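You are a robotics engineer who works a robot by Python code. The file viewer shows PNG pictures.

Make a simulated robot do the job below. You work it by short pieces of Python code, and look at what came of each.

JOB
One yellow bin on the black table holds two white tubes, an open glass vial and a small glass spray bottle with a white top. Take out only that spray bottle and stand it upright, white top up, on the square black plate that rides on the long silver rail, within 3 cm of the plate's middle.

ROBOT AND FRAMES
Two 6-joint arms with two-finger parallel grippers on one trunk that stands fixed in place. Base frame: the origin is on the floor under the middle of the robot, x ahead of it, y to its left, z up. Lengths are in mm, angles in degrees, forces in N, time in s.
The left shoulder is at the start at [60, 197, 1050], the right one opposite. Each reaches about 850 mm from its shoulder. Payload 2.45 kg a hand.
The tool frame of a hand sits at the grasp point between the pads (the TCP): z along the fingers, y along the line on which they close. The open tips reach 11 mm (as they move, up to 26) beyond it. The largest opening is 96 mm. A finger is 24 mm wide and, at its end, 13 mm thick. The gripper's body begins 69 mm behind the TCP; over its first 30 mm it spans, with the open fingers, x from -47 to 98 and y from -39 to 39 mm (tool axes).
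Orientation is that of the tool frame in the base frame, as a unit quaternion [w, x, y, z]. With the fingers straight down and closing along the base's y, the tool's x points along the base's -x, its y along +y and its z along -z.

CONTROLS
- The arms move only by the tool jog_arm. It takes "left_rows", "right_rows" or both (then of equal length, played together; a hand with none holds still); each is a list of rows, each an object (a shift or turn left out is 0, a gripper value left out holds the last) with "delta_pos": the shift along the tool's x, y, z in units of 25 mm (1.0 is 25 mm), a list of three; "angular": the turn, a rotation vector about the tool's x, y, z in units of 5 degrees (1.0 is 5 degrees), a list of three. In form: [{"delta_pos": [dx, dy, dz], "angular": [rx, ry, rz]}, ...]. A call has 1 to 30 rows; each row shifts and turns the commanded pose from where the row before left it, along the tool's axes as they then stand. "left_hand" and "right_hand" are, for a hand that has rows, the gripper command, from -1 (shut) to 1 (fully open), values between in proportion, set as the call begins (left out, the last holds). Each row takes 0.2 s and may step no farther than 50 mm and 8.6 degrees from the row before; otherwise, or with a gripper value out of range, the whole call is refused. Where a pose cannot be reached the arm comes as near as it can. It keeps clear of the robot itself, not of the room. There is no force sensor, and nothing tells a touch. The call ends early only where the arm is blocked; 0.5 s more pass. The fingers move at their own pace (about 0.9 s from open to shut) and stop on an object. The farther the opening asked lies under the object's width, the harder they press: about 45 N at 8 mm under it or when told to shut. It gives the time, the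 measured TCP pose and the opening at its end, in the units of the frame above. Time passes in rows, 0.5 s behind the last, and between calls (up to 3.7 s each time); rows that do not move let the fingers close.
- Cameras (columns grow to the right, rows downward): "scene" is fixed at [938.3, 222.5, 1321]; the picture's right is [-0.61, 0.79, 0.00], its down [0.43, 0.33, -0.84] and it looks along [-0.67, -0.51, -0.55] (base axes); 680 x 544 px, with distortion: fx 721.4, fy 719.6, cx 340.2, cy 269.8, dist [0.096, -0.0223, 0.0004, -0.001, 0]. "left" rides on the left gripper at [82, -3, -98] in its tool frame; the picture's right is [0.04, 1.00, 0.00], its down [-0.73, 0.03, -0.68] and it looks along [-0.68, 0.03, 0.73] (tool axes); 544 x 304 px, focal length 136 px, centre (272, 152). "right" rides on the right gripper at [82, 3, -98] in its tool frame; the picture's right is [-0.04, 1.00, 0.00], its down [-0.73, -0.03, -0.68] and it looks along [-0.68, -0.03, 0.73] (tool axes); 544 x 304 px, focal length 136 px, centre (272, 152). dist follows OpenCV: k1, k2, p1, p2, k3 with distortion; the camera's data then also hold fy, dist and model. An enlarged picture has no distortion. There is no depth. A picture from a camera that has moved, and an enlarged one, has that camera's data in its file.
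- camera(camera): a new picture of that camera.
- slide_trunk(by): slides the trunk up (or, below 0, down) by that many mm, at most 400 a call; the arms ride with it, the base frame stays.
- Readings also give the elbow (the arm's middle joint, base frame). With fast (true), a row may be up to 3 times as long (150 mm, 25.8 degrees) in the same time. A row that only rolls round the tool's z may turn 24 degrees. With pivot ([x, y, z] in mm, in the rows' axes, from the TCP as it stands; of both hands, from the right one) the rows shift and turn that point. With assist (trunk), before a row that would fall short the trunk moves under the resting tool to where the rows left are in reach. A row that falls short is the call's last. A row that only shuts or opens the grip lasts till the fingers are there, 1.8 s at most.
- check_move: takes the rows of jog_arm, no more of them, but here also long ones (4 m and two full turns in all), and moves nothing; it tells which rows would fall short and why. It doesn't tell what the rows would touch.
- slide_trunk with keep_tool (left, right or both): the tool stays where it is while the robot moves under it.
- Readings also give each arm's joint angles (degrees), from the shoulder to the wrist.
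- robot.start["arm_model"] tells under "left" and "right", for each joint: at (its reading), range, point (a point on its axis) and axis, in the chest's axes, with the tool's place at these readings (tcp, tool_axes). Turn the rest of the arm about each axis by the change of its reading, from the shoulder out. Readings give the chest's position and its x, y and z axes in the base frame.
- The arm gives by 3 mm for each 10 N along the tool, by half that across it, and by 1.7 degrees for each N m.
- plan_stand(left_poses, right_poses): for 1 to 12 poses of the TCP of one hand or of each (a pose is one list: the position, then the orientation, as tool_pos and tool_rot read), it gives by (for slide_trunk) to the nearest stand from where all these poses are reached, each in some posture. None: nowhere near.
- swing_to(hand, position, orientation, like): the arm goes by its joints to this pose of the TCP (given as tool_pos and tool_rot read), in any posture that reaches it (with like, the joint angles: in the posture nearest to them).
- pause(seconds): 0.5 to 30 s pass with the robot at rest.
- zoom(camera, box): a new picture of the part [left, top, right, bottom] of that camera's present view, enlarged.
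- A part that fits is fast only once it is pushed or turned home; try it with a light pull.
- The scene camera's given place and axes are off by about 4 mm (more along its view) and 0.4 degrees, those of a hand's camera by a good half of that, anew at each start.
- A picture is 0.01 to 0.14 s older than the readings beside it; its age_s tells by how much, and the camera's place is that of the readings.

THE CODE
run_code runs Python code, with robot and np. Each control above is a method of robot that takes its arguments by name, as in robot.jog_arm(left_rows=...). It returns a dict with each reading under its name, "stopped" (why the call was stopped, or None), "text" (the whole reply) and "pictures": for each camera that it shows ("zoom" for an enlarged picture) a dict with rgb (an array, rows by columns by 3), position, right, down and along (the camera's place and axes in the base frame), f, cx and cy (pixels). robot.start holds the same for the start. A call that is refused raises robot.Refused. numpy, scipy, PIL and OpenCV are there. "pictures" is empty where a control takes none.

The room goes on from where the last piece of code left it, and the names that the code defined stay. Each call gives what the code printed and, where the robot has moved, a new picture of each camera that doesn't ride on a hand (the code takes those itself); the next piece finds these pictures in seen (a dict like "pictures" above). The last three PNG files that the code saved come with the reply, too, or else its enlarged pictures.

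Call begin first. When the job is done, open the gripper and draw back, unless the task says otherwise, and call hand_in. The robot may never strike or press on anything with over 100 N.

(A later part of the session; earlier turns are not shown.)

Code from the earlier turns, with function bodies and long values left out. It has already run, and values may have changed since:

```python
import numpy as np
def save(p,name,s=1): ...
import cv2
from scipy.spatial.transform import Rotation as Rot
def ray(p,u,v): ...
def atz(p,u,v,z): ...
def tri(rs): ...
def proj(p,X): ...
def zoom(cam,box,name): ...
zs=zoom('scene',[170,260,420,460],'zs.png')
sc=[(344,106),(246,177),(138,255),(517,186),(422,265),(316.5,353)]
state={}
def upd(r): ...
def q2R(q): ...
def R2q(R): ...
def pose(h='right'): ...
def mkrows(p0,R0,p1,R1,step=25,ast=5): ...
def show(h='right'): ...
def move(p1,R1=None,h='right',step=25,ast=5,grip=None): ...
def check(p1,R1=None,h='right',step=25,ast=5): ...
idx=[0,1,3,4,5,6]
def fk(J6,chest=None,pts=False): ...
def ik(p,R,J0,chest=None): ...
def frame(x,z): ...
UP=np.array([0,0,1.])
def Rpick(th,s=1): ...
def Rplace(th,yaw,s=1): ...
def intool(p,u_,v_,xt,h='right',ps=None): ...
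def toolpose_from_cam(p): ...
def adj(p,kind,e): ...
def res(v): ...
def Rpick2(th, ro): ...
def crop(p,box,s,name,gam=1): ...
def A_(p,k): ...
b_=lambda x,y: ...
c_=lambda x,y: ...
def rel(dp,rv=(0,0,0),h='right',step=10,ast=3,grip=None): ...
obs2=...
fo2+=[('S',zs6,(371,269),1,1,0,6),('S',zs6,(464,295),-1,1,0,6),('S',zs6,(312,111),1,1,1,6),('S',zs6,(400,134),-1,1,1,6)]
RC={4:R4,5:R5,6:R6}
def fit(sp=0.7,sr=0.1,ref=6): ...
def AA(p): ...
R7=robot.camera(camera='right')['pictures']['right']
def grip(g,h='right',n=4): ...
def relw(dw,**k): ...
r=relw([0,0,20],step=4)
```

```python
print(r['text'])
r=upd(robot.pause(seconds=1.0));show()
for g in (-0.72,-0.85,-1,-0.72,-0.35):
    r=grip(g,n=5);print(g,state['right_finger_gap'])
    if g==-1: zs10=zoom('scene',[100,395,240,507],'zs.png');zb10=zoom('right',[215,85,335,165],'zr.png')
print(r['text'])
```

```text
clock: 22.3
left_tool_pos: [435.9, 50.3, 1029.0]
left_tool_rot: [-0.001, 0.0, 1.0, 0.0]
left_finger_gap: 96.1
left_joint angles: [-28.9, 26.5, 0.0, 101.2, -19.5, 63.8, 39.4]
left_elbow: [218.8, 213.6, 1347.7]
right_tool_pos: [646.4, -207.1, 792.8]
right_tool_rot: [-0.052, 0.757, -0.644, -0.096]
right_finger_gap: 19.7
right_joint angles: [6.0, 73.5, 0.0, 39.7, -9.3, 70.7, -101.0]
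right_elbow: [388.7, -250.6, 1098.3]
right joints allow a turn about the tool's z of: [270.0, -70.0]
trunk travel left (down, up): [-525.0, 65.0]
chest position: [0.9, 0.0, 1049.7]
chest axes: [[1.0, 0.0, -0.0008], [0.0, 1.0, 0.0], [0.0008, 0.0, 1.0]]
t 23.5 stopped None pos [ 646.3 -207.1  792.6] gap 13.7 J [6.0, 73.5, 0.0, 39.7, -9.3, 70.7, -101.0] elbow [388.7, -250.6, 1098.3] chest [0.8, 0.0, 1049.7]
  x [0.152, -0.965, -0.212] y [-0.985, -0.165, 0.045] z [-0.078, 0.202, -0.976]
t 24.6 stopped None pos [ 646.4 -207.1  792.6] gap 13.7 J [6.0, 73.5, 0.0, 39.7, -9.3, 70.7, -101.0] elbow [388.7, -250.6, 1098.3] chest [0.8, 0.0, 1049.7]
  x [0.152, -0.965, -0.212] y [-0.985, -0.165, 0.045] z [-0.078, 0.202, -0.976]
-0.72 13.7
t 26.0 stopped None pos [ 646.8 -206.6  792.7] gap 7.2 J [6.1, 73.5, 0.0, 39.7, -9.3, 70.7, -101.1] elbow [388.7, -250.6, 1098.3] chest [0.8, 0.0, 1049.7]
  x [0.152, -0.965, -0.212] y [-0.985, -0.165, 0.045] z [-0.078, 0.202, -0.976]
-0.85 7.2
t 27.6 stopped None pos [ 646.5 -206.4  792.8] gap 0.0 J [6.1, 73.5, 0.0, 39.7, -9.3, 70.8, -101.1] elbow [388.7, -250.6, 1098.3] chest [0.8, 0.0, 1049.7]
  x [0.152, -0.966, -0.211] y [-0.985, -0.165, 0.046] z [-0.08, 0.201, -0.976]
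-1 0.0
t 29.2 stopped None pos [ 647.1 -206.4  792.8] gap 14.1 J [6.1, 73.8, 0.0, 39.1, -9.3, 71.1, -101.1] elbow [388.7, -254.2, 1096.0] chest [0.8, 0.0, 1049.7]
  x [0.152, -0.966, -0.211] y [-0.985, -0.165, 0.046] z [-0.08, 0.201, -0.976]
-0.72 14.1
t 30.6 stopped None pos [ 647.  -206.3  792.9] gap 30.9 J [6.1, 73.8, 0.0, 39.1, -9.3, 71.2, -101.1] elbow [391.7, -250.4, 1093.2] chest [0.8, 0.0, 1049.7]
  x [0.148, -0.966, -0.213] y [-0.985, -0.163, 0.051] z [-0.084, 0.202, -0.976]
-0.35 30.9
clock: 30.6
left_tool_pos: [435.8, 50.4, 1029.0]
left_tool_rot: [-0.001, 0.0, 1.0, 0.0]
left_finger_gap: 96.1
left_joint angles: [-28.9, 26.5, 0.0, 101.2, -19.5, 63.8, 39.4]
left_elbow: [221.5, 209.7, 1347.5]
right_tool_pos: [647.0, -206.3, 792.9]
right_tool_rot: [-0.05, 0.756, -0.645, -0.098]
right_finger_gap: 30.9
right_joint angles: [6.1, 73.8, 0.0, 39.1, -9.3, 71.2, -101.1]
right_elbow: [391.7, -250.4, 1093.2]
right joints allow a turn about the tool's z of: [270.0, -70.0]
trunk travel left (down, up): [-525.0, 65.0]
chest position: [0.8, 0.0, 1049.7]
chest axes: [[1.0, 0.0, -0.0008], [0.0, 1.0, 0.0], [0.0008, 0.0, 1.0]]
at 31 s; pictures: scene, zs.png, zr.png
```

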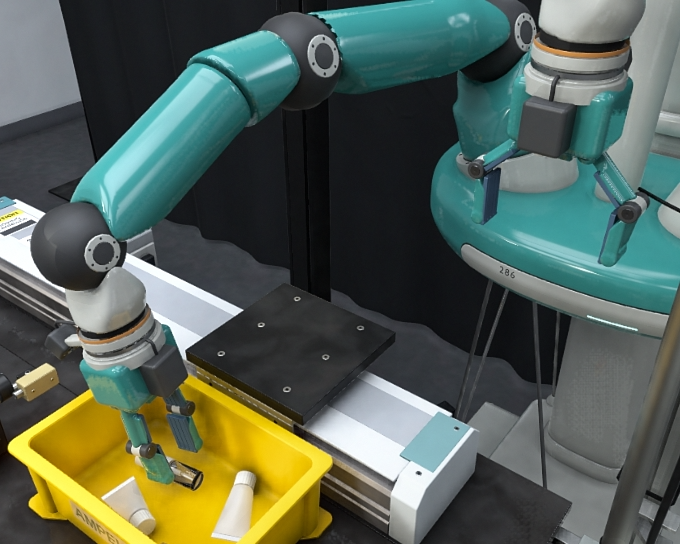

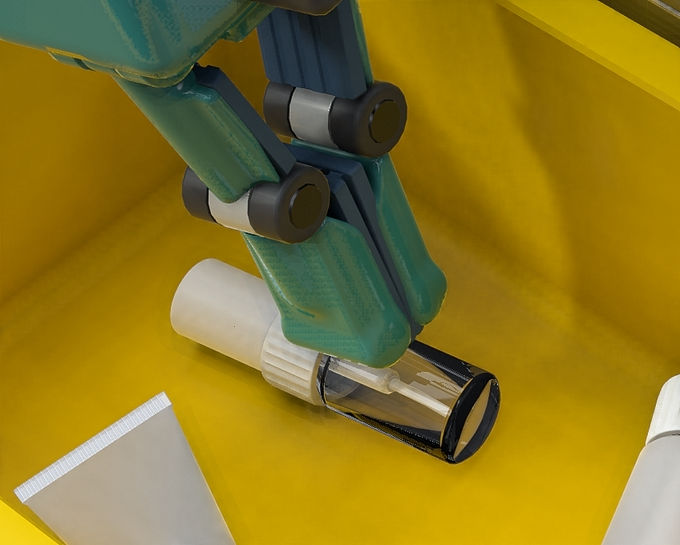

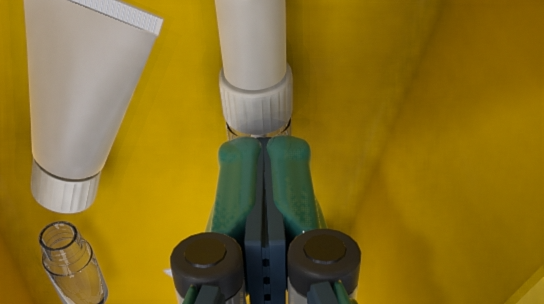

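```python
R8=robot.camera(camera='right')['pictures']['right']
zb11=zoom('right',[215,75,335,155],'zr.png')
zs11=zoom('scene',[100,395,240,507],'zs.png')
```

```text
at 31 s; pictures: zr.png, zs.png
```

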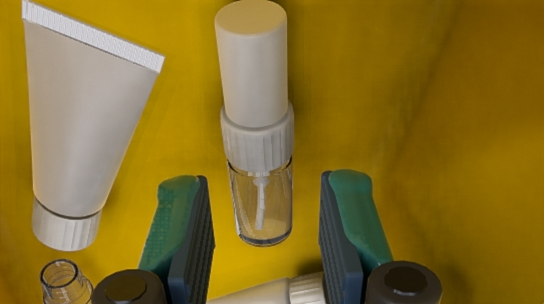

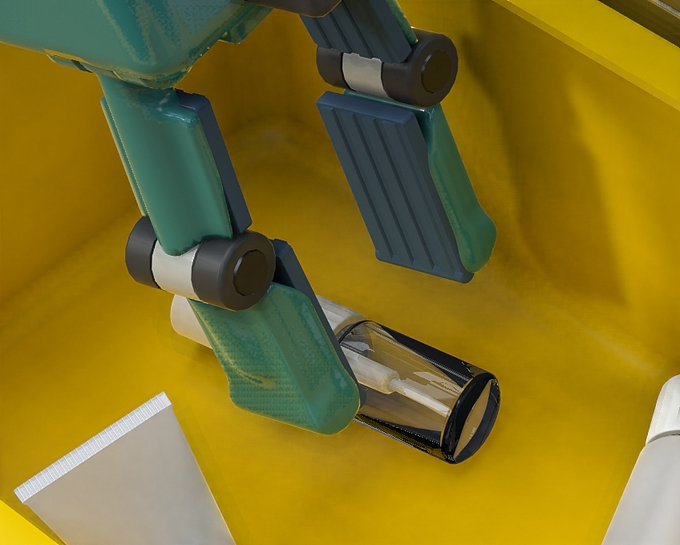

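```python
obs2+=[('top2','R',zb11,(251,18)),('bot2','R',zb11,(264,229)),('tc','R',zb11,(165,57)),('top2','S',zs10,(198,300)),('bot2','S',zs11,(473,418))]
fo2+=[('S',zs11,(376,257),1,1,0,8),('S',zs11,(469,283),-1,1,0,8),('S',zs11,(317,98),1,1,1,8),('S',zs11,(405,121),-1,1,1,8)]
names=sorted(set(o[0] for o in obs2))
X0={n:tri([ray(o[2],*o[3]) for o in obs2 if o[0]==n])[0] for n in names}
keys=sorted(set(tuple(o[2]['position']) for o in obs2 if o[1]=='R'))
RC[8]=R8
v,XB,NN=fit(1.0,0.15,8);EE={'S':v[:6],'R':v[6:12]}
Pt,Mt=toolpose_from_cam(adj(R8,'R',NN[tuple(R8['position'])]))
for n in ('top2','bot2'):print(n,XB[n],Mt.T@(XB[n]-Pt))
print(Mt.T@UP)
```

```text
[ 1.3   2.78 -3.59 -0.34  0.22 -0.01] [-1.16 -0.62 -1.24  0.22  0.03 -0.01] [ 12.05  27.03 -16.06  16.93] 0.5419103352116318
top [ 649.56 -243.29  752.02] [46.15  0.5  32.26]
bot [ 637.47 -172.95  752.65] [-23.78   0.77  46.52]
tc [ 672.47 -233.58  749.48] [ 40.78 -23.8   34.74]
g1 [ 671.39 -344.77  816.27] [134.14  -0.9  -52.34]
plate [ 492.72 -176.96  833.58] tool [ 645.74 -204.98  793.11]
top2 [ 652.55 -246.05  751.34] [49.42 -2.03 32.13]
bot2 [ 640.06 -176.32  752.54] [-20.1   -1.23  45.75]
[-0.21  0.05 -0.98]
at 31 s; pictures: none, as the robot has not moved
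```

```python
r=rel([10.5,-1.5,2],step=4,grip=-0.455)
r=rel([0,0,12],step=3)
zb12=zoom('right',[215,85,335,165],'zr0.png')
r=rel([0,0,6.5],step=1.5)
R9=robot.camera(camera='right')['pictures']['right'];print(toolpose_from_cam(R9)[0])
zb13=zoom('right',[215,85,335,165],'zr.png')
zs13=zoom('scene',[100,405,240,517],'zs.png')
```

```text
t 31.8 stopped None pos [ 649.6 -217.4  788.2] gap 26.2 J [6.9, 75.1, 0.0, 36.3, -9.7, 72.2, -102.0] elbow [389.2, -255.7, 1084.8] chest [0.8, 0.0, 1049.7]
  x [0.152, -0.967, -0.206] y [-0.985, -0.165, 0.047] z [-0.079, 0.195, -0.978]
t 33.0 stopped None pos [ 648.2 -214.   775.4] gap 26.2 J [7.1, 75.7, 0.0, 37.6, -9.8, 70.4, -101.9] elbow [391.2, -252.6, 1079.7] chest [0.8, 0.0, 1049.7]
  x [0.152, -0.967, -0.204] y [-0.985, -0.165, 0.046] z [-0.078, 0.194, -0.978]
t 34.2 stopped None pos [ 647.5 -212.7  772.4] gap 26.4 J [7.2, 76.1, 0.0, 37.4, -9.8, 69.9, -101.9] elbow [392.7, -250.4, 1080.3] chest [0.4, 0.1, 1049.8]
  x [0.154, -0.967, -0.203] y [-0.985, -0.166, 0.044] z [-0.076, 0.193, -0.978]
[ 646.97 -212.38  771.89]
at 34 s; pictures: scene, zr0.png, zr.png, zs.png
```

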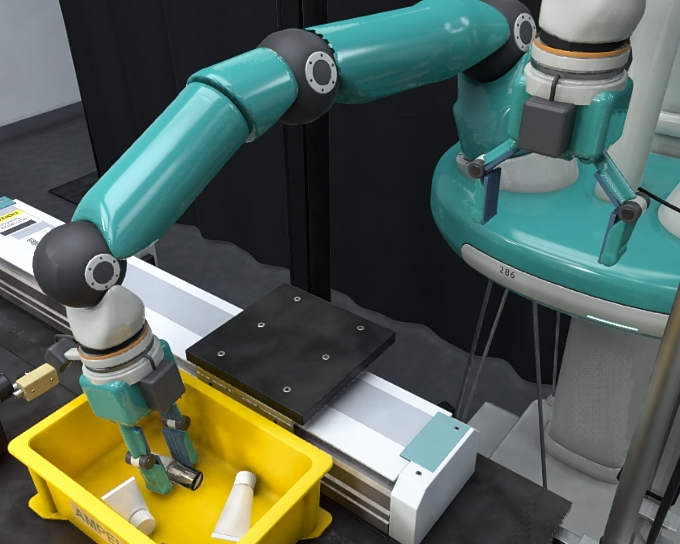

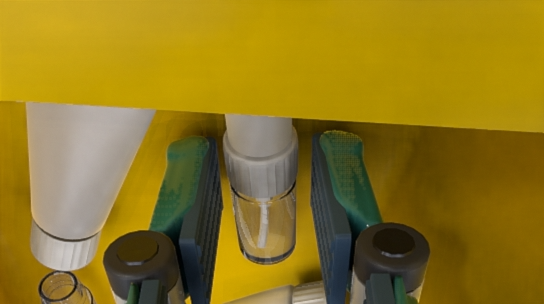

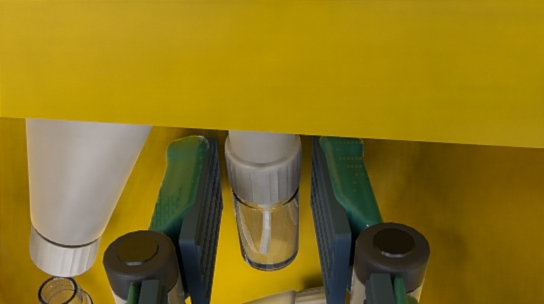

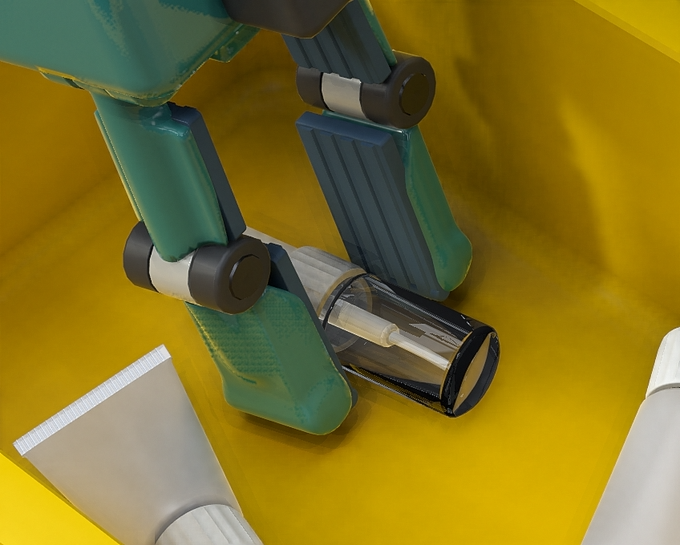

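```python
r=rel([0,0,-3.6],step=1.5)
r=grip(-1,n=5)
for i in range(2):
    r=upd(robot.pause(seconds=0.7));print(state['right_finger_gap'],state['right_tool_pos'])
zb14=zoom('right',[215,85,335,165],'zr.png')
zs14=zoom('scene',[100,405,240,517],'zs.png')
```

```text
t 35.0 stopped None pos [ 648.4 -213.1  773.3] gap 25.9 J [7.1, 76.2, 0.0, 37.0, -9.8, 70.5, -101.9] elbow [390.2, -250.6, 1078.0] chest [0.9, 0.0, 1049.7]
  x [0.151, -0.967, -0.204] y [-0.986, -0.163, 0.046] z [-0.078, 0.194, -0.978]
t 36.9 stopped None pos [ 648.  -212.8  773.3] gap 19.5 J [7.1, 76.1, 0.0, 37.2, -9.8, 70.4, -101.9] elbow [392.0, -250.0, 1083.4] chest [0.8, 0.0, 1049.7]
  x [0.152, -0.966, -0.207] y [-0.985, -0.165, 0.048] z [-0.081, 0.197, -0.977]
19.5 [648.0, -212.8, 773.3]
19.5 [648.0, -212.8, 773.3]
at 38 s; pictures: scene, zr.png, zs.png
```

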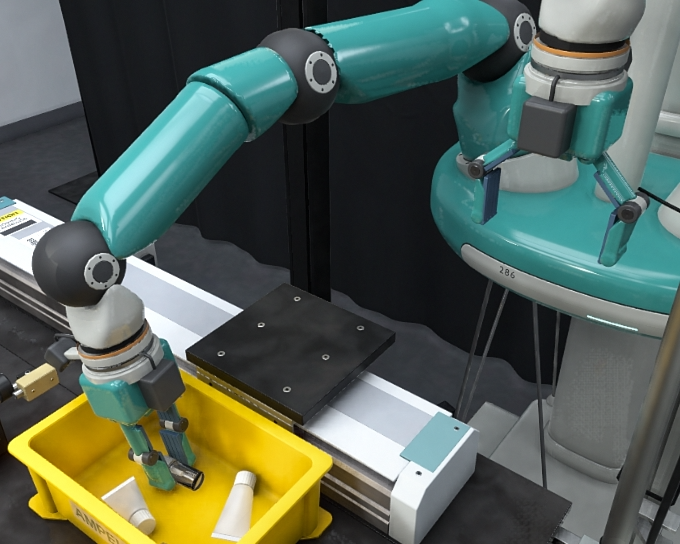

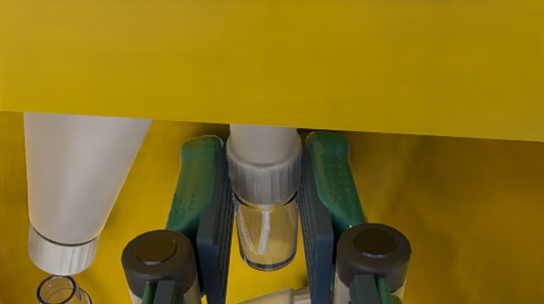

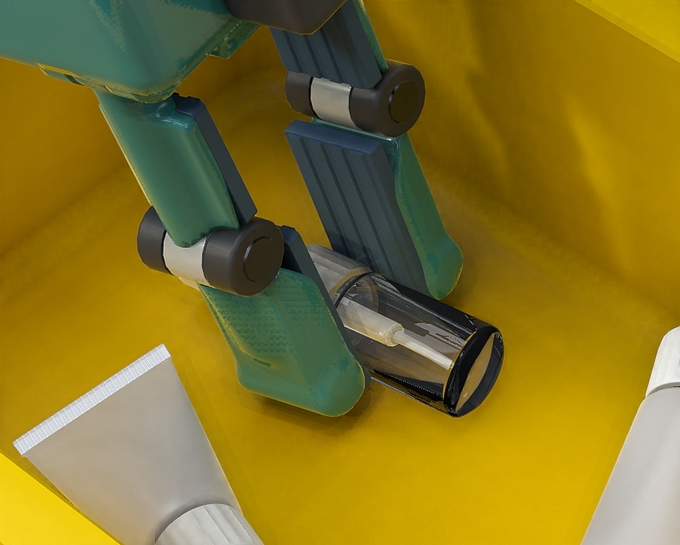

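```python
r=relw([0,0,6],step=2)
za=zoom('right',[215,85,335,165],'zr0.png')
for i in range(3):
    r=upd(robot.pause(seconds=0.7));print(state['right_finger_gap'],state['right_tool_pos'])
zb15=zoom('right',[215,85,335,165],'zr.png')
zs15=zoom('scene',[100,405,240,517],'zs.png')
```

```text
t 39.4 stopped None pos [ 647.4 -213.8  780.5] gap 19.5 J [7.0, 75.0, 0.0, 38.3, -9.8, 70.4, -101.8] elbow [386.7, -251.5, 1087.3] chest [0.7, 0.0, 1049.7]
  x [0.151, -0.967, -0.204] y [-0.986, -0.163, 0.046] z [-0.078, 0.194, -0.978]
19.5 [647.2, -213.9, 780.0]
19.5 [647.1, -213.9, 780.0]
19.5 [647.1, -213.9, 780.0]
at 42 s; pictures: scene, zr0.png, zr.png, zs.png
```

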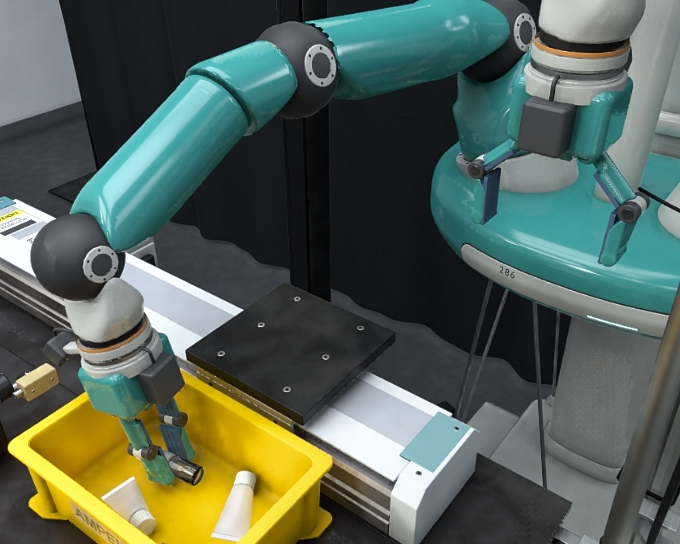

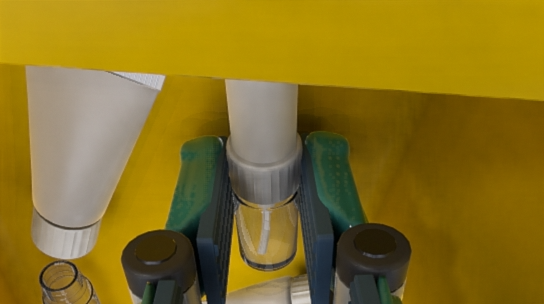

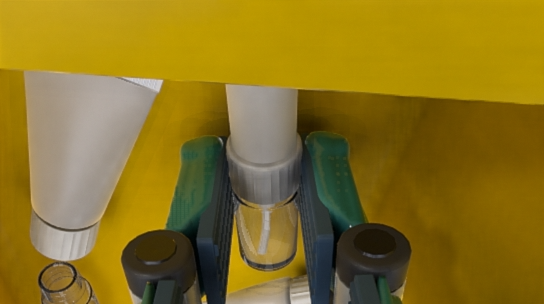

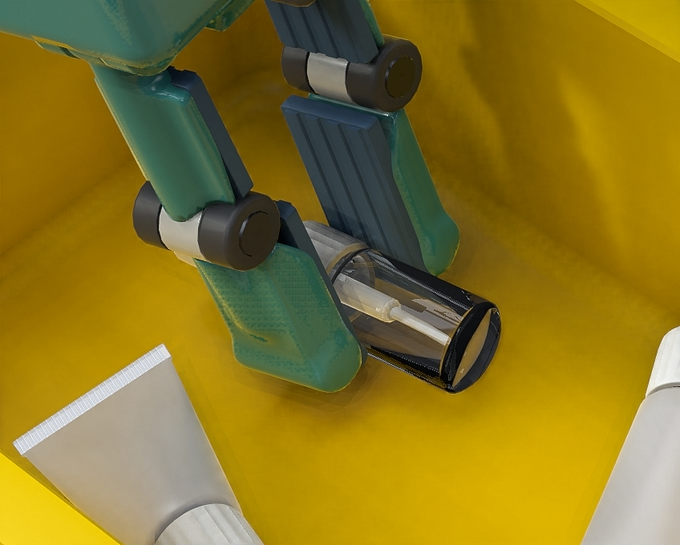

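```python
r=relw([0,0,20],step=4)
za=zoom('right',[215,85,335,165],'zr0.png')
r=upd(robot.pause(seconds=2));print(state['right_finger_gap'],state['right_tool_pos'])
zb16=zoom('right',[215,85,335,165],'zr.png')
zs16=zoom('scene',[100,395,240,507],'zs.png')
```

```text
t 43.0 stopped None pos [ 648.1 -212.5  799.8] gap 19.5 J [6.3, 72.9, 0.0, 39.0, -9.7, 71.9, -101.3] elbow [387.8, -254.3, 1098.5] chest [0.9, 0.0, 1049.7]
  x [0.152, -0.966, -0.207] y [-0.985, -0.165, 0.048] z [-0.081, 0.197, -0.977]
19.5 [648.0, -212.5, 799.6]
at 45 s; pictures: scene, zr0.png, zr.png, zs.png
```

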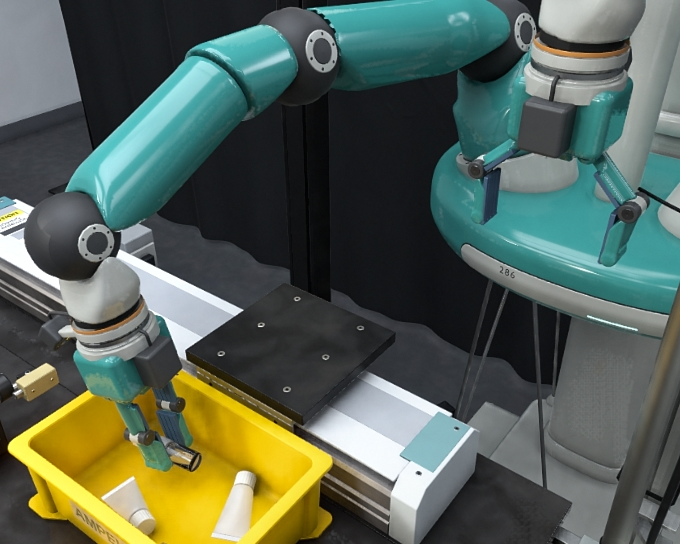

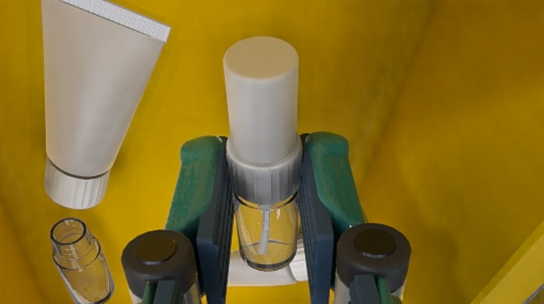

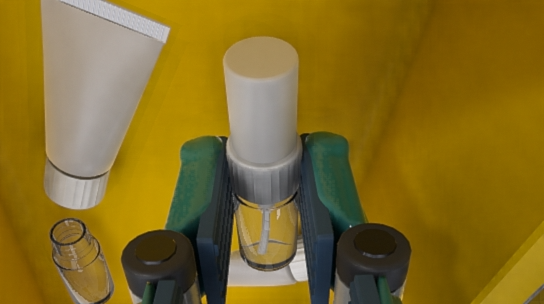

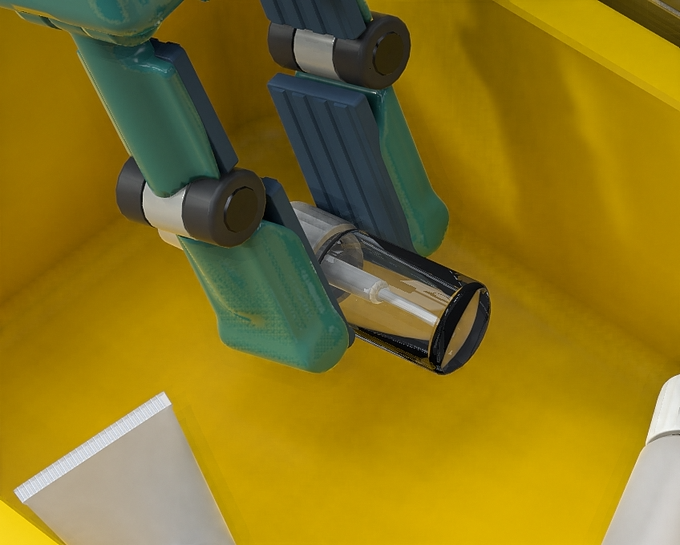

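```python
r=relw([-4,0,60],step=8)
r=relw([-8,0,35],step=8)
def Rdown(yawx,th):
    a=np.radians(yawx);uu=np.array([np.cos(a),np.sin(a),0]);t=np.radians(th)
    return frame(uu,-UP*np.cos(t)-uu*np.sin(t))
def path_ik(ps):
    J=np.array(state['right_joint angles'])[idx]
    for p_,R_ in ps:
        J,e=ik(p_,R_,J);T,M,PP=fk(J,pts=True)
        print(np.round(p_),np.round(J),round(e,1),'elb',np.round(PP[3]),'wr',np.round(PP[5]))
Ph=np.array([500,-190,905.])
ps=[(Ph,Rdown(y,0)) for y in (-80,-130,-180,-230,-275)]
for th in (75,60,45,30,12):ps.append((Ph,Rplace(th,85)))
ps.append((np.array([491,-197,868.]),Rplace(12,85)))
path_ik(ps)
za=zoom('right',[215,85,335,165],'zr.png')
```

```text
t 47.0 stopped None pos [ 642.1 -213.4  861.4] gap 19.5 J [4.4, 66.0, 0.0, 42.4, -9.4, 75.7, -100.1] elbow [379.5, -256.6, 1139.6] chest [0.8, 0.1, 1049.7]
  x [0.15, -0.967, -0.204] y [-0.985, -0.164, 0.049] z [-0.08, 0.194, -0.978]
t 48.4 stopped None pos [ 635.1 -213.2  894. ] gap 19.5 J [3.4, 61.1, 0.0, 46.3, -9.2, 76.8, -99.3] elbow [370.4, -255.9, 1166.5] chest [1.0, 0.0, 1049.7]
  x [0.152, -0.966, -0.207] y [-0.985, -0.165, 0.048] z [-0.081, 0.197, -0.977]
[ 500. -190.  905.] [ -4.  35. 102. -28.  48. -76.] 0.0 elb [ 281. -269. 1295.] wr [ 500. -190. 1127.]
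[ 500. -190.  905.] [ -4.  35. 102. -28.  48. -26.] 0.0 elb [ 281. -269. 1295.] wr [ 500. -190. 1127.]
[ 500. -190.  905.] [ -4.  35. 102. -28.  48.  24.] 0.0 elb [ 281. -269. 1295.] wr [ 500. -190. 1127.]
[ 500. -190.  905.] [ -4.  35. 102. -28.  48.  74.] 0.0 elb [ 281. -269. 1295.] wr [ 500. -190. 1127.]
[ 500. -190.  905.] [ -4.  35. 102. -28.  48. 119.] 0.0 elb [ 281. -269. 1295.] wr [ 500. -190. 1127.]
[ 500. -190.  905.] [  3.  33. 103.  -7.  43.  97.] 0.0 elb [ 272. -298. 1293.] wr [ 495. -247. 1119.]
[ 500. -190.  905.] [ 11.  34. 103.  15.  44.  73.] 0.0 elb [ 271. -324. 1281.] wr [ 490. -300. 1097.]
[ 500. -190.  905.] [ 18.  37. 101.  32.  52.  54.] 0.0 elb [ 278. -347. 1260.] wr [ 486. -346. 1062.]
[ 500. -190.  905.] [24. 42. 98. 44. 62. 42.] 0.0 elb [ 290. -369. 1228.] wr [ 483. -381. 1016.]
[ 500. -190.  905.] [29. 51. 93. 53. 77. 32.] 0.0 elb [ 307. -388. 1179.] wr [ 481. -406.  951.]
[ 491. -197.  868.] [31. 55. 92. 52. 76. 29.] 0.0 elb [ 312. -397. 1152.] wr [ 472. -413.  914.]
at 48 s; pictures: scene, zr.png
```

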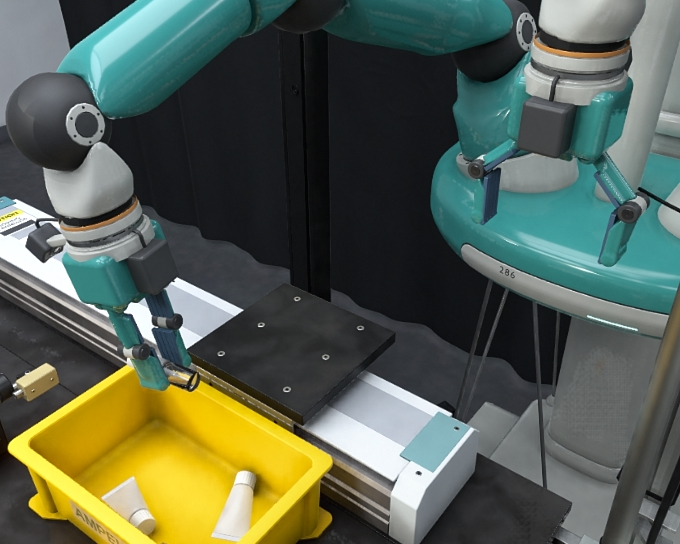

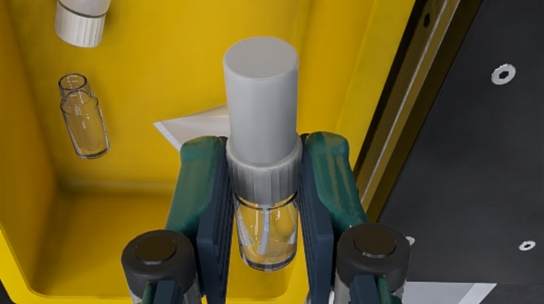

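```python
Pb=np.array([625,-200,905.])
r=move(Pb,Rdown(-100,0),step=10,ast=3)
r=move(Pb,Rdown(-190,0),step=10,ast=6)
r=move(Pb,Rdown(-275,0),step=10,ast=6)
za=zoom('right',[215,85,335,165],'zr.png')
print(check(np.array([500,-195,905.]),Rplace(45,85)))
```

```text
t 50.4 stopped None pos [ 625.1 -201.2  905.3] gap 19.5 J [-2.3, 54.2, 0.0, 61.6, -21.9, 66.4, -68.5] elbow [351.6, -241.2, 1209.1] chest [0.8, 0.0, 1049.7]
  x [-0.17, -0.985, -0.002] y [-0.985, 0.17, -0.004] z [0.004, 0.001, -1.0]
t 53.9 stopped None pos [ 624.7 -200.2  906.1] gap 19.0 J [-2.5, 54.6, 0.0, 60.7, -21.7, 67.5, 21.6] elbow [351.0, -243.0, 1211.2] chest [0.8, 0.0, 1049.7]
  x [-0.984, 0.175, 0.008] y [0.175, 0.985, -0.001] z [-0.008, 0.001, -1.0]
t 57.3 stopped None pos [ 624.4 -199.6  903.2] gap 19.0 J [-2.4, 54.3, 0.0, 61.8, -22.0, 66.3, 106.8] elbow [350.5, -242.9, 1209.5] chest [0.8, -0.1, 1049.7]
  x [0.088, 0.996, -0.001] y [0.996, -0.088, 0.001] z [0.001, -0.001, -1.0]
every row is in reach
at 57 s; pictures: scene, zr.png
```

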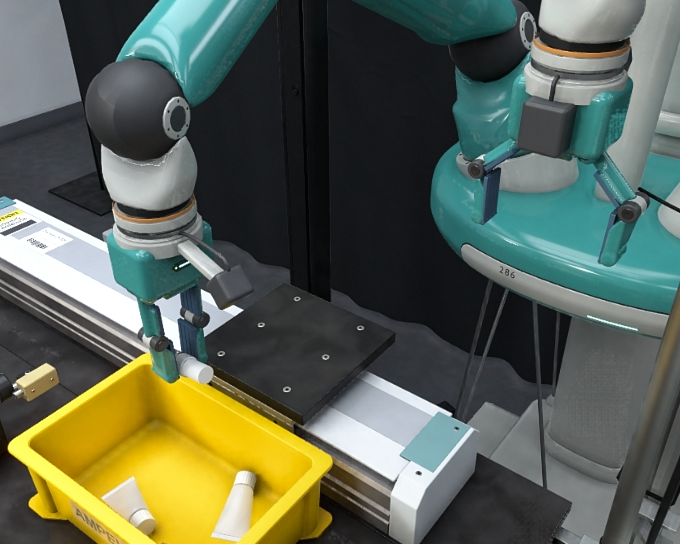

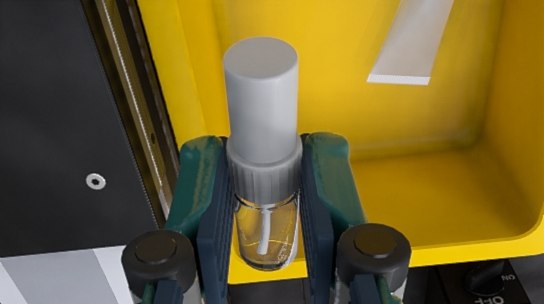

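```python
r=move([500,-196,910],Rplace(60,85),step=12,ast=3)
r=move([491,-197,905],Rplace(12,85),step=12,ast=3)
R10=robot.camera(camera='right')['pictures']['right'];save(R10,'r.png',2)
za=zoom('right',[215,85,335,165],'zr.png')
zs17=zoom('scene',[200,210,390,362],'zs.png')
```

```text
t 60.1 stopped None pos [ 500.4 -195.5  911.9] gap 19.0 J [11.0, 32.6, 0.0, 101.9, 14.2, 45.7, 73.6] elbow [265.5, -324.1, 1282.1] chest [0.5, 0.1, 1049.7]
  x [0.077, 0.863, 0.499] y [0.996, -0.089, 0.001] z [0.045, 0.497, -0.867]
t 64.6 stopped None pos [ 492.3 -196.3  904.4] gap 19.0 J [29.8, 49.7, 0.0, 94.0, 52.8, 77.2, 31.6] elbow [303.2, -390.4, 1180.5] chest [0.7, -0.1, 1049.7]
  x [0.018, 0.205, 0.979] y [0.996, -0.085, -0.0] z [0.084, 0.975, -0.206]
at 65 s; pictures: scene, r.png, zr.png, zs.png
```

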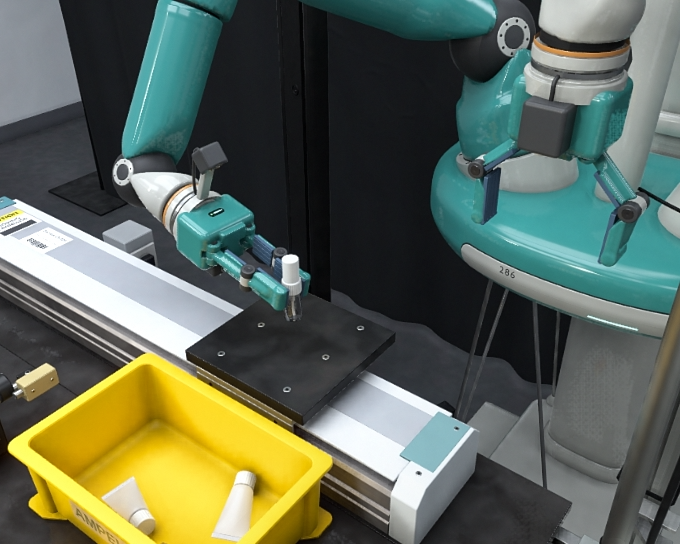

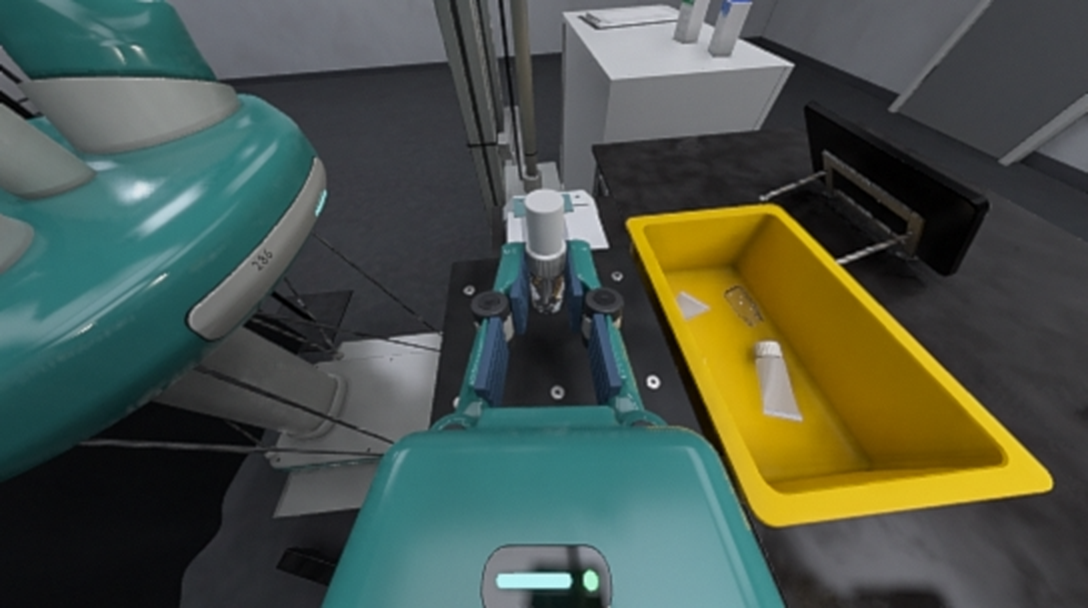

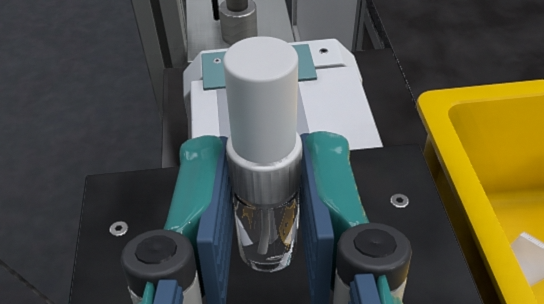

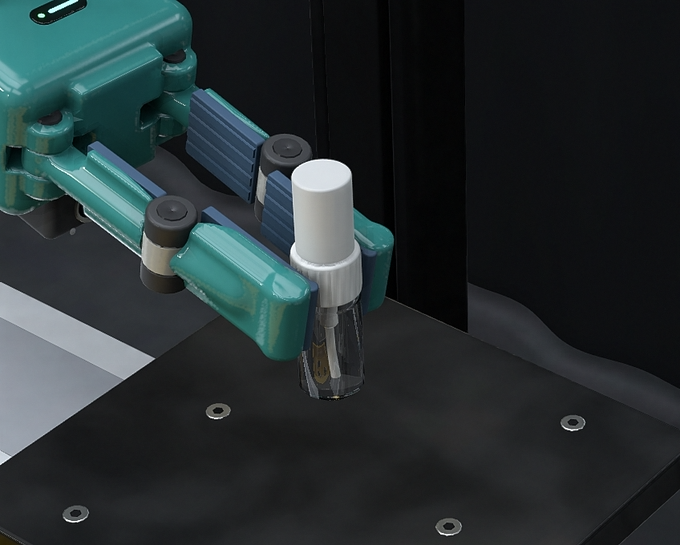

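```python
zs18=zoom('scene',[240,243,353,333],'zs.png')
L1=robot.camera(camera='left')['pictures']['left']
c=proj(L1,[494,-176,905]);print(c)
zl18=zoom('left',[int(c[0]-45),int(c[1]-25),int(c[0]+45),int(c[1]+25)],'zl.png')
zr18=zoom('right',[226,90,318,162],'zr.png')
```

```text
[149.42 123.76]
at 65 s; pictures: zs.png, zl.png, zr.png
```

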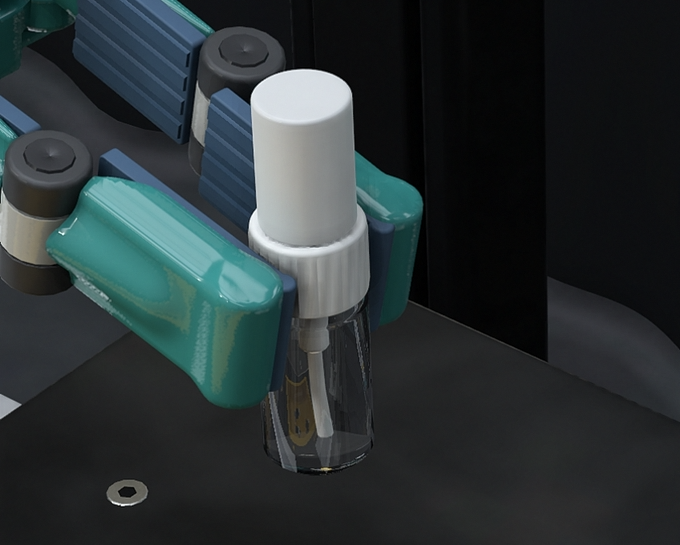

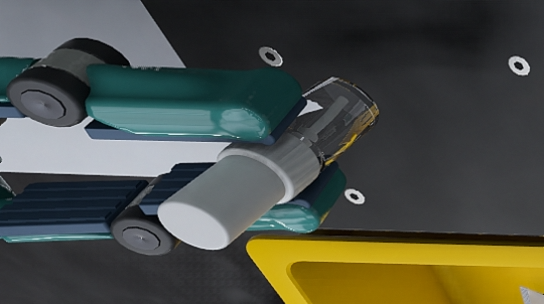

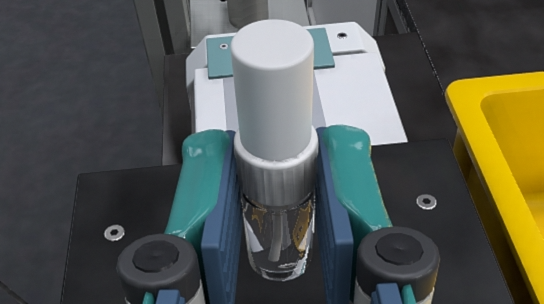

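```python
def plane_n(p,a,b):
    n=np.cross(ray(p,*a)[1],ray(p,*b)[1]);return n/np.linalg.norm(n)
S_=AA(zs18);R_=adj(zr18,'R',EE['R'])
nS=plane_n(S_,(302,97),(319,441));nR=plane_n(R_,(272,44),(277,255));nL=plane_n(zl18,(192,226),(352,105))
print('lean per view',[np.degrees(np.arcsin(n[2])) for n in (nS,nR,nL)],nS,nR,nL)
a=np.linalg.svd(np.array([nS,nR,nL]))[2][-1];a*=np.sign(a[2]);print('axis deg',np.degrees(a[:2]))
a2=np.cross(nS,nR);a2/=np.linalg.norm(a2)*np.sign(a2[2]);print(np.degrees(a2[:2]))
print('top',tri([ray(S_,302,97),ray(R_,272,44)]),tri([ray(S_,302,97),ray(R_,272,44),ray(zl18,192,226)]))
print('bot',tri([ray(S_,319,441),ray(R_,277,255)]))
Rz=adj(R10,'R',EE['R'])
print('s3',tri([ray(AA(zs),*sc[3]),ray(R_,114,233)]),'s5',tri([ray(AA(zs),*sc[5]),ray(R_,426,201.5)]),'s1',tri([ray(AA(zs),*sc[1]),ray(Rz,557/2,392.5/2)]),'s2',tri([ray(AA(zs),*sc[2]),ray(Rz,654/2,382/2)]))
print([XB['s%d'%i] for i in range(6)])
print('corners',[atz(AA(zs),*uv,833.5) for uv in [(311,63),(612,198),(359,424),(42,246)]])
```

```text
lean per view [np.float64(-0.3262698891222105), np.float64(1.0413198235834886), np.float64(1.0966468835483205)] [ 0.67 -0.74 -0.01] [-1.    0.08  0.02] [0.85 0.53 0.02]
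axis deg [ 0.09 -1.07]
[1.09 0.54]
top (array([ 493.66, -173.32,  939.13]), [0.9, 0.9]) (array([ 493.79, -174.08,  939.95]), [1.5, 0.9, 1.2])
bot (array([ 492.66, -173.19,  868.41]), [1.2, 1.2])
s3 (array([ 432.42, -130.59,  835.55]), [0.8, 0.8]) s5 (array([ 554.32, -130.4 ,  835.59]), [1.0, 1.0]) s1 (array([ 493.28, -220.4 ,  834.91]), [0.9, 0.9]) s2 (array([ 554.77, -220.19,  835.16]), [0.4, 0.4])
[array([ 431.96, -221.87,  833.65]), array([ 492.73, -221.89,  833.47]), array([ 553.68, -221.87,  833.53]), array([ 431.51, -131.99,  833.47]), array([ 492.84, -132.21,  833.65]), array([ 553.6 , -131.95,  833.73])]
corners [array([ 415.6 , -254.48,  833.5 ]), array([414.74, -97.59, 833.5 ]), array([571.63, -97.61, 833.5 ]), array([ 572.29, -255.11,  833.5 ])]
at 65 s; pictures: none, as the robot has not moved
```

```python
r=relw([0,-2.5,-28],step=4)
R11=robot.camera(camera='right')['pictures']['right'];print(toolpose_from_cam(R11)[0])
zs19=zoom('scene',[240,272,353,362],'zs.png')
zs19b=zoom('scene',[140,210,340,370],'zs2.png')
zr19=zoom('right',[226,90,318,162],'zr.png')
for zz in (834,836,840):print(zz,proj(AA(zs19),[492.7,-175.7,zz]))
```

```text
t 66.5 stopped None pos [ 491.2 -200.1  876.2] gap 19.0 J [31.2, 53.6, 0.0, 91.9, 52.0, 76.9, 29.7] elbow [309.7, -398.4, 1160.8] chest [0.7, -0.1, 1049.7]
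  x [0.019, 0.204, 0.979] y [0.996, -0.084, -0.001] z [0.082, 0.975, -0.205]
[ 491.59 -197.66  875.9 ]
834 [320.52 413.32]
836 [320.14 404.48]
840 [319.38 386.71]
at 67 s; pictures: scene, zs.png, zs2.png, zr.png
```

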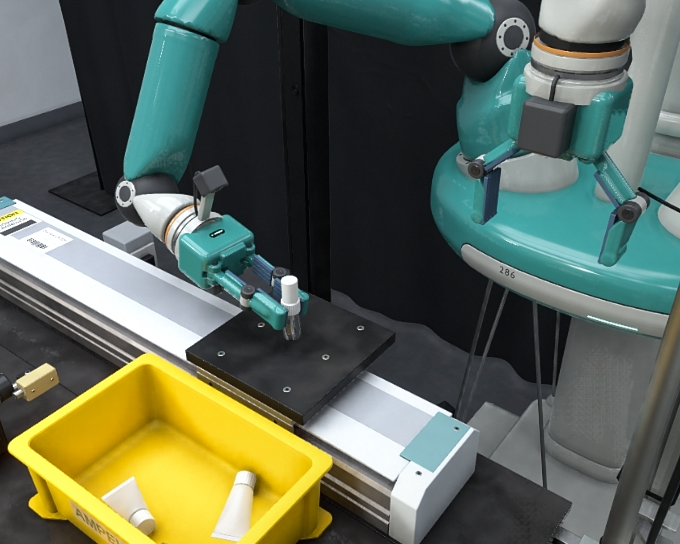

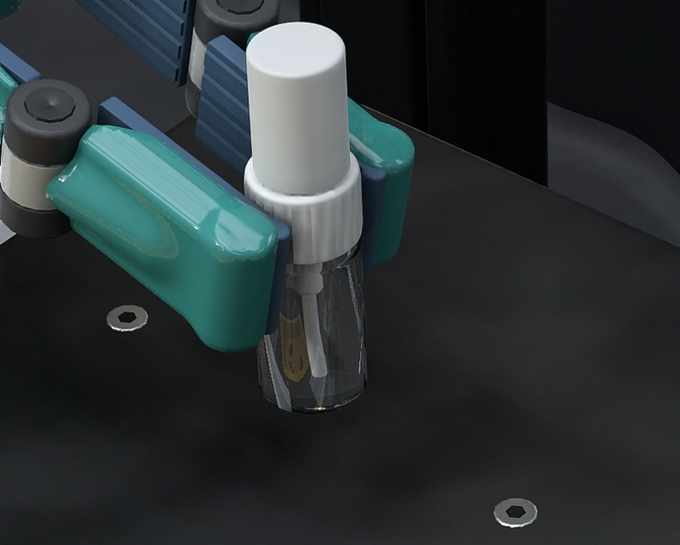

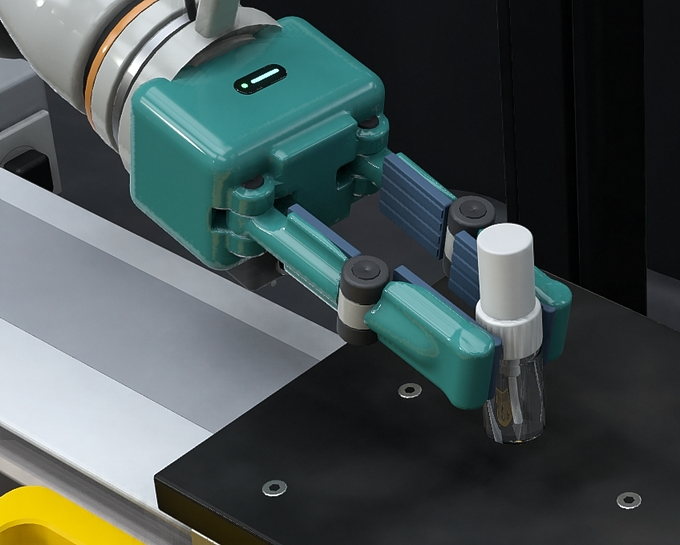

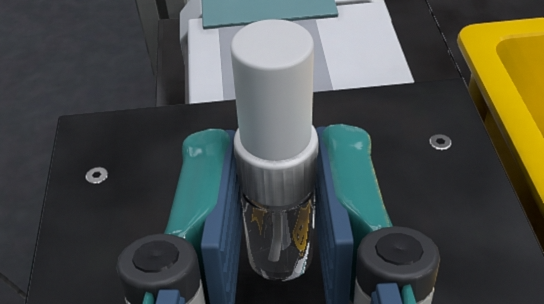

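```python
def gray(p):return cv2.cvtColor(np.asarray(p['rgb']).astype(np.uint8),cv2.COLOR_RGB2GRAY).astype(np.float32)
def track(ref,cur,box):
    x0,y0,x1,y1=box;T=gray(ref)[y0:y1,x0:x1];m=cv2.matchTemplate(gray(cur),T,cv2.TM_CCOEFF_NORMED)
    j,i=np.unravel_index(m.argmax(),m.shape)
    sub=lambda a,b,c:0.5*(a-c)/(a-2*b+c)
    return np.array([i-x0+sub(m[j,i-1],m[j,i],m[j,i+1]),j-y0+sub(m[j-1,i],m[j,i],m[j+1,i])])
prev=0
for k in range(6):
    r=upd(robot.jog_arm(right_rows=mkrows(np.zeros(3),Rot.identity(),pose()[1].inv().apply([0,0,-1.5]),Rot.identity(),0.75)+[{'delta_pos':[0,0,0]}]*2))
    zz=robot.zoom(camera='scene',box=[240,272,353,362])['pictures']['zoom']
    cap=track(zs19,zz,(255,12,360,110));fin=track(zs19,zz,(10,85,90,200));scr=track(zs19,zz,(485,490,545,535))
    print(k,state['right_tool_pos'],state['right_finger_gap'],'cap',cap/4.45,'knuckle',fin/4.45,'screw',scr/4.45)
    d=cap[1]/4.45-prev;prev=cap[1]/4.45
    if d<0.6 and k>=1:break
save(zz,'zs.png')
zr20=zoom('right',[226,90,318,162],'zr.png')
```

```text
0 [490.7, -199.9, 875.0] 19.0 cap [0.43 2.54] knuckle [0.56 2.43] screw [-0. -0.]
1 [490.8, -197.8, 872.6] 19.0 cap [0.97 4.44] knuckle [1.07 4.28] screw [-0. -0.]
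2 [491.3, -198.1, 871.2] 19.0 cap [1.4  5.99] knuckle [1.58 5.79] screw [-0. -0.]
3 [491.6, -198.2, 871.1] 19.0 cap [1.07 6.2 ] knuckle [1.24 6.05] screw [-0. -0.]
at 70 s; pictures: scene, zs.png, zr.png
```

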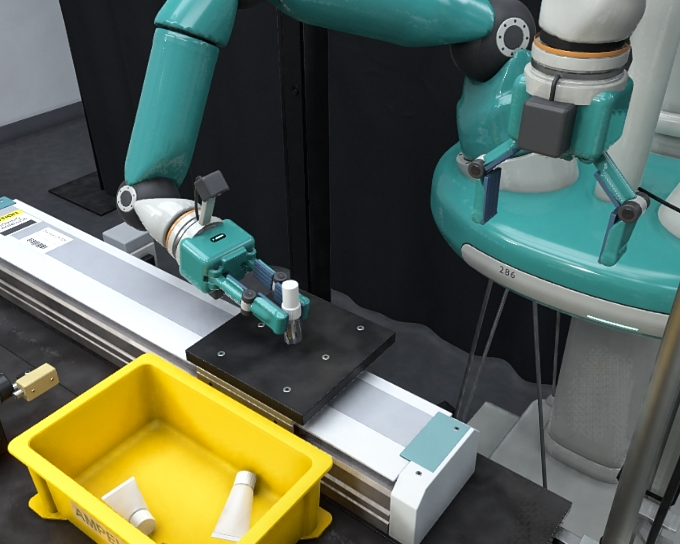

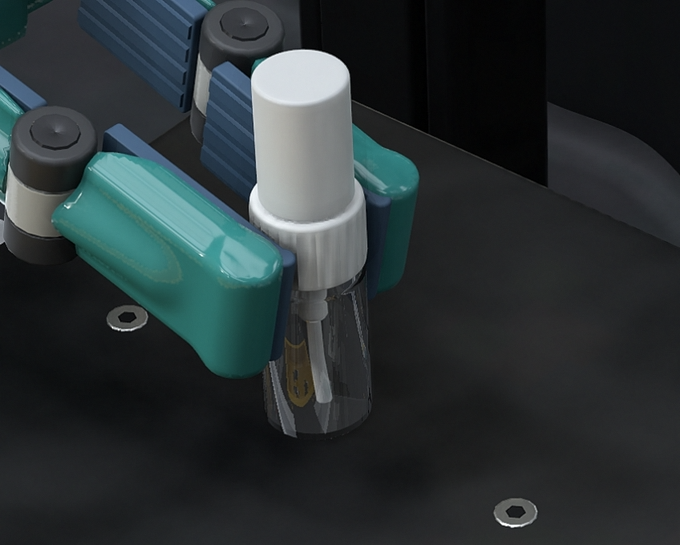

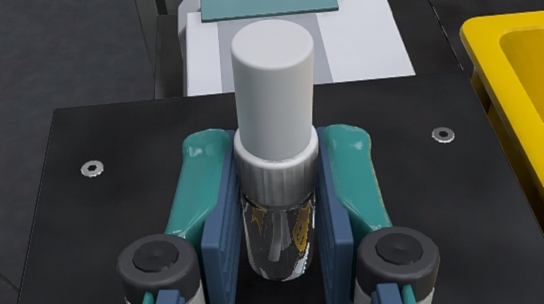

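```python
def stepz(dz):
    r=upd(robot.jog_arm(right_rows=mkrows(np.zeros(3),Rot.identity(),pose()[1].inv().apply([0,0,dz]),Rot.identity(),0.75)+[{'delta_pos':[0,0,0]}]*2))
    zz=robot.zoom(camera='scene',box=[240,272,353,362])['pictures']['zoom']
    cap=track(zs19,zz,(255,12,360,110));fin=track(zs19,zz,(10,85,90,200))
    print(dz,state['right_tool_pos'],state['right_finger_gap'],'cap',cap/4.45,'knuckle',fin/4.45,pose()[1].as_matrix()[2]*57.3);return zz
zz=stepz(-1.0)
zz=stepz(1.5)
save(zz,'zs.png')
```

```text
-1.0 [491.7, -198.0, 871.1] 19.0 cap [1.   6.31] knuckle [1.24 6.29] [ 56.14  -0.02 -11.46]
1.5 [491.8, -198.0, 871.1] 19.0 cap [0.96 6.34] knuckle [1.19 6.33] [ 56.13   0.04 -11.52]
at 72 s; pictures: scene, zs.png
```

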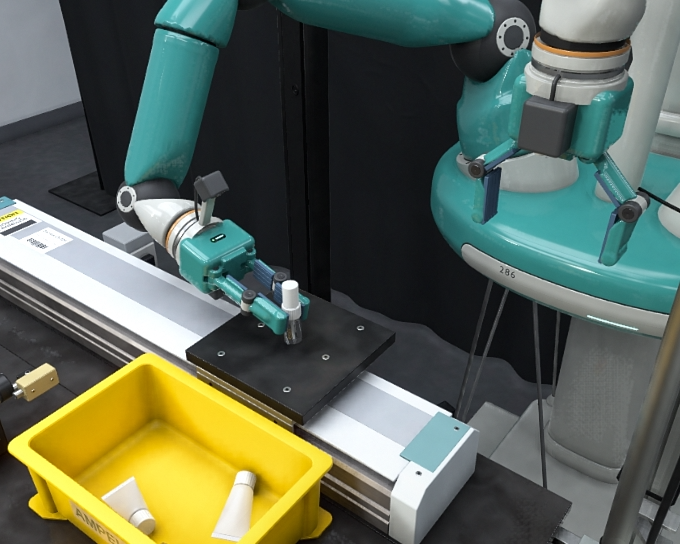

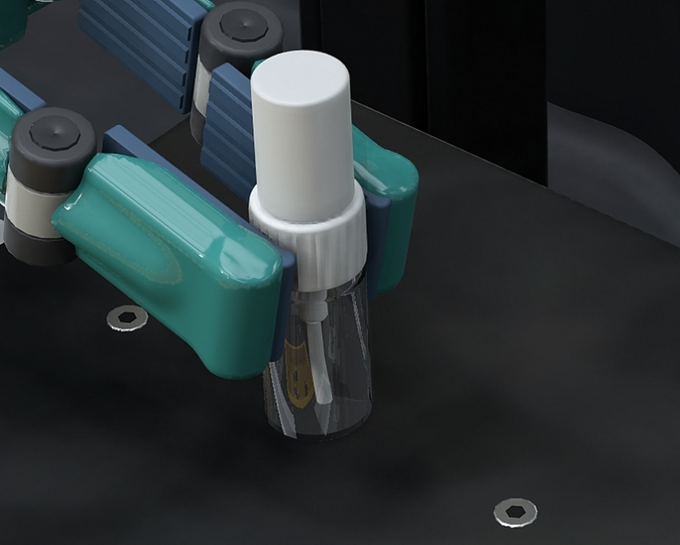

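```python
r=grip(-0.45,n=5)
zz=zoom('scene',[240,272,353,362],'zs0.png')
r=grip(0.1,n=4)
zs21=zoom('scene',[240,272,353,362],'zs.png')
zr21=zoom('right',[216,90,328,162],'zr.png')
```

```text
t 73.7 stopped None pos [ 490.1 -198.8  871.4] gap 26.9 J [31.2, 54.3, 0.0, 91.5, 51.9, 76.6, 29.8] elbow [309.5, -397.2, 1155.5] chest [0.7, 0.0, 1049.7]
  x [0.024, 0.207, 0.978] y [0.996, -0.086, -0.006] z [0.083, 0.975, -0.208]
t 75.1 stopped None pos [ 490.2 -199.3  871.2] gap 53.1 J [31.3, 54.4, 0.0, 91.4, 52.0, 76.8, 29.6] elbow [310.4, -396.9, 1155.0] chest [0.7, 0.0, 1049.7]
  x [0.021, 0.204, 0.979] y [0.996, -0.087, -0.003] z [0.084, 0.975, -0.205]
at 75 s; pictures: scene, zs0.png, zs.png, zr.png
```

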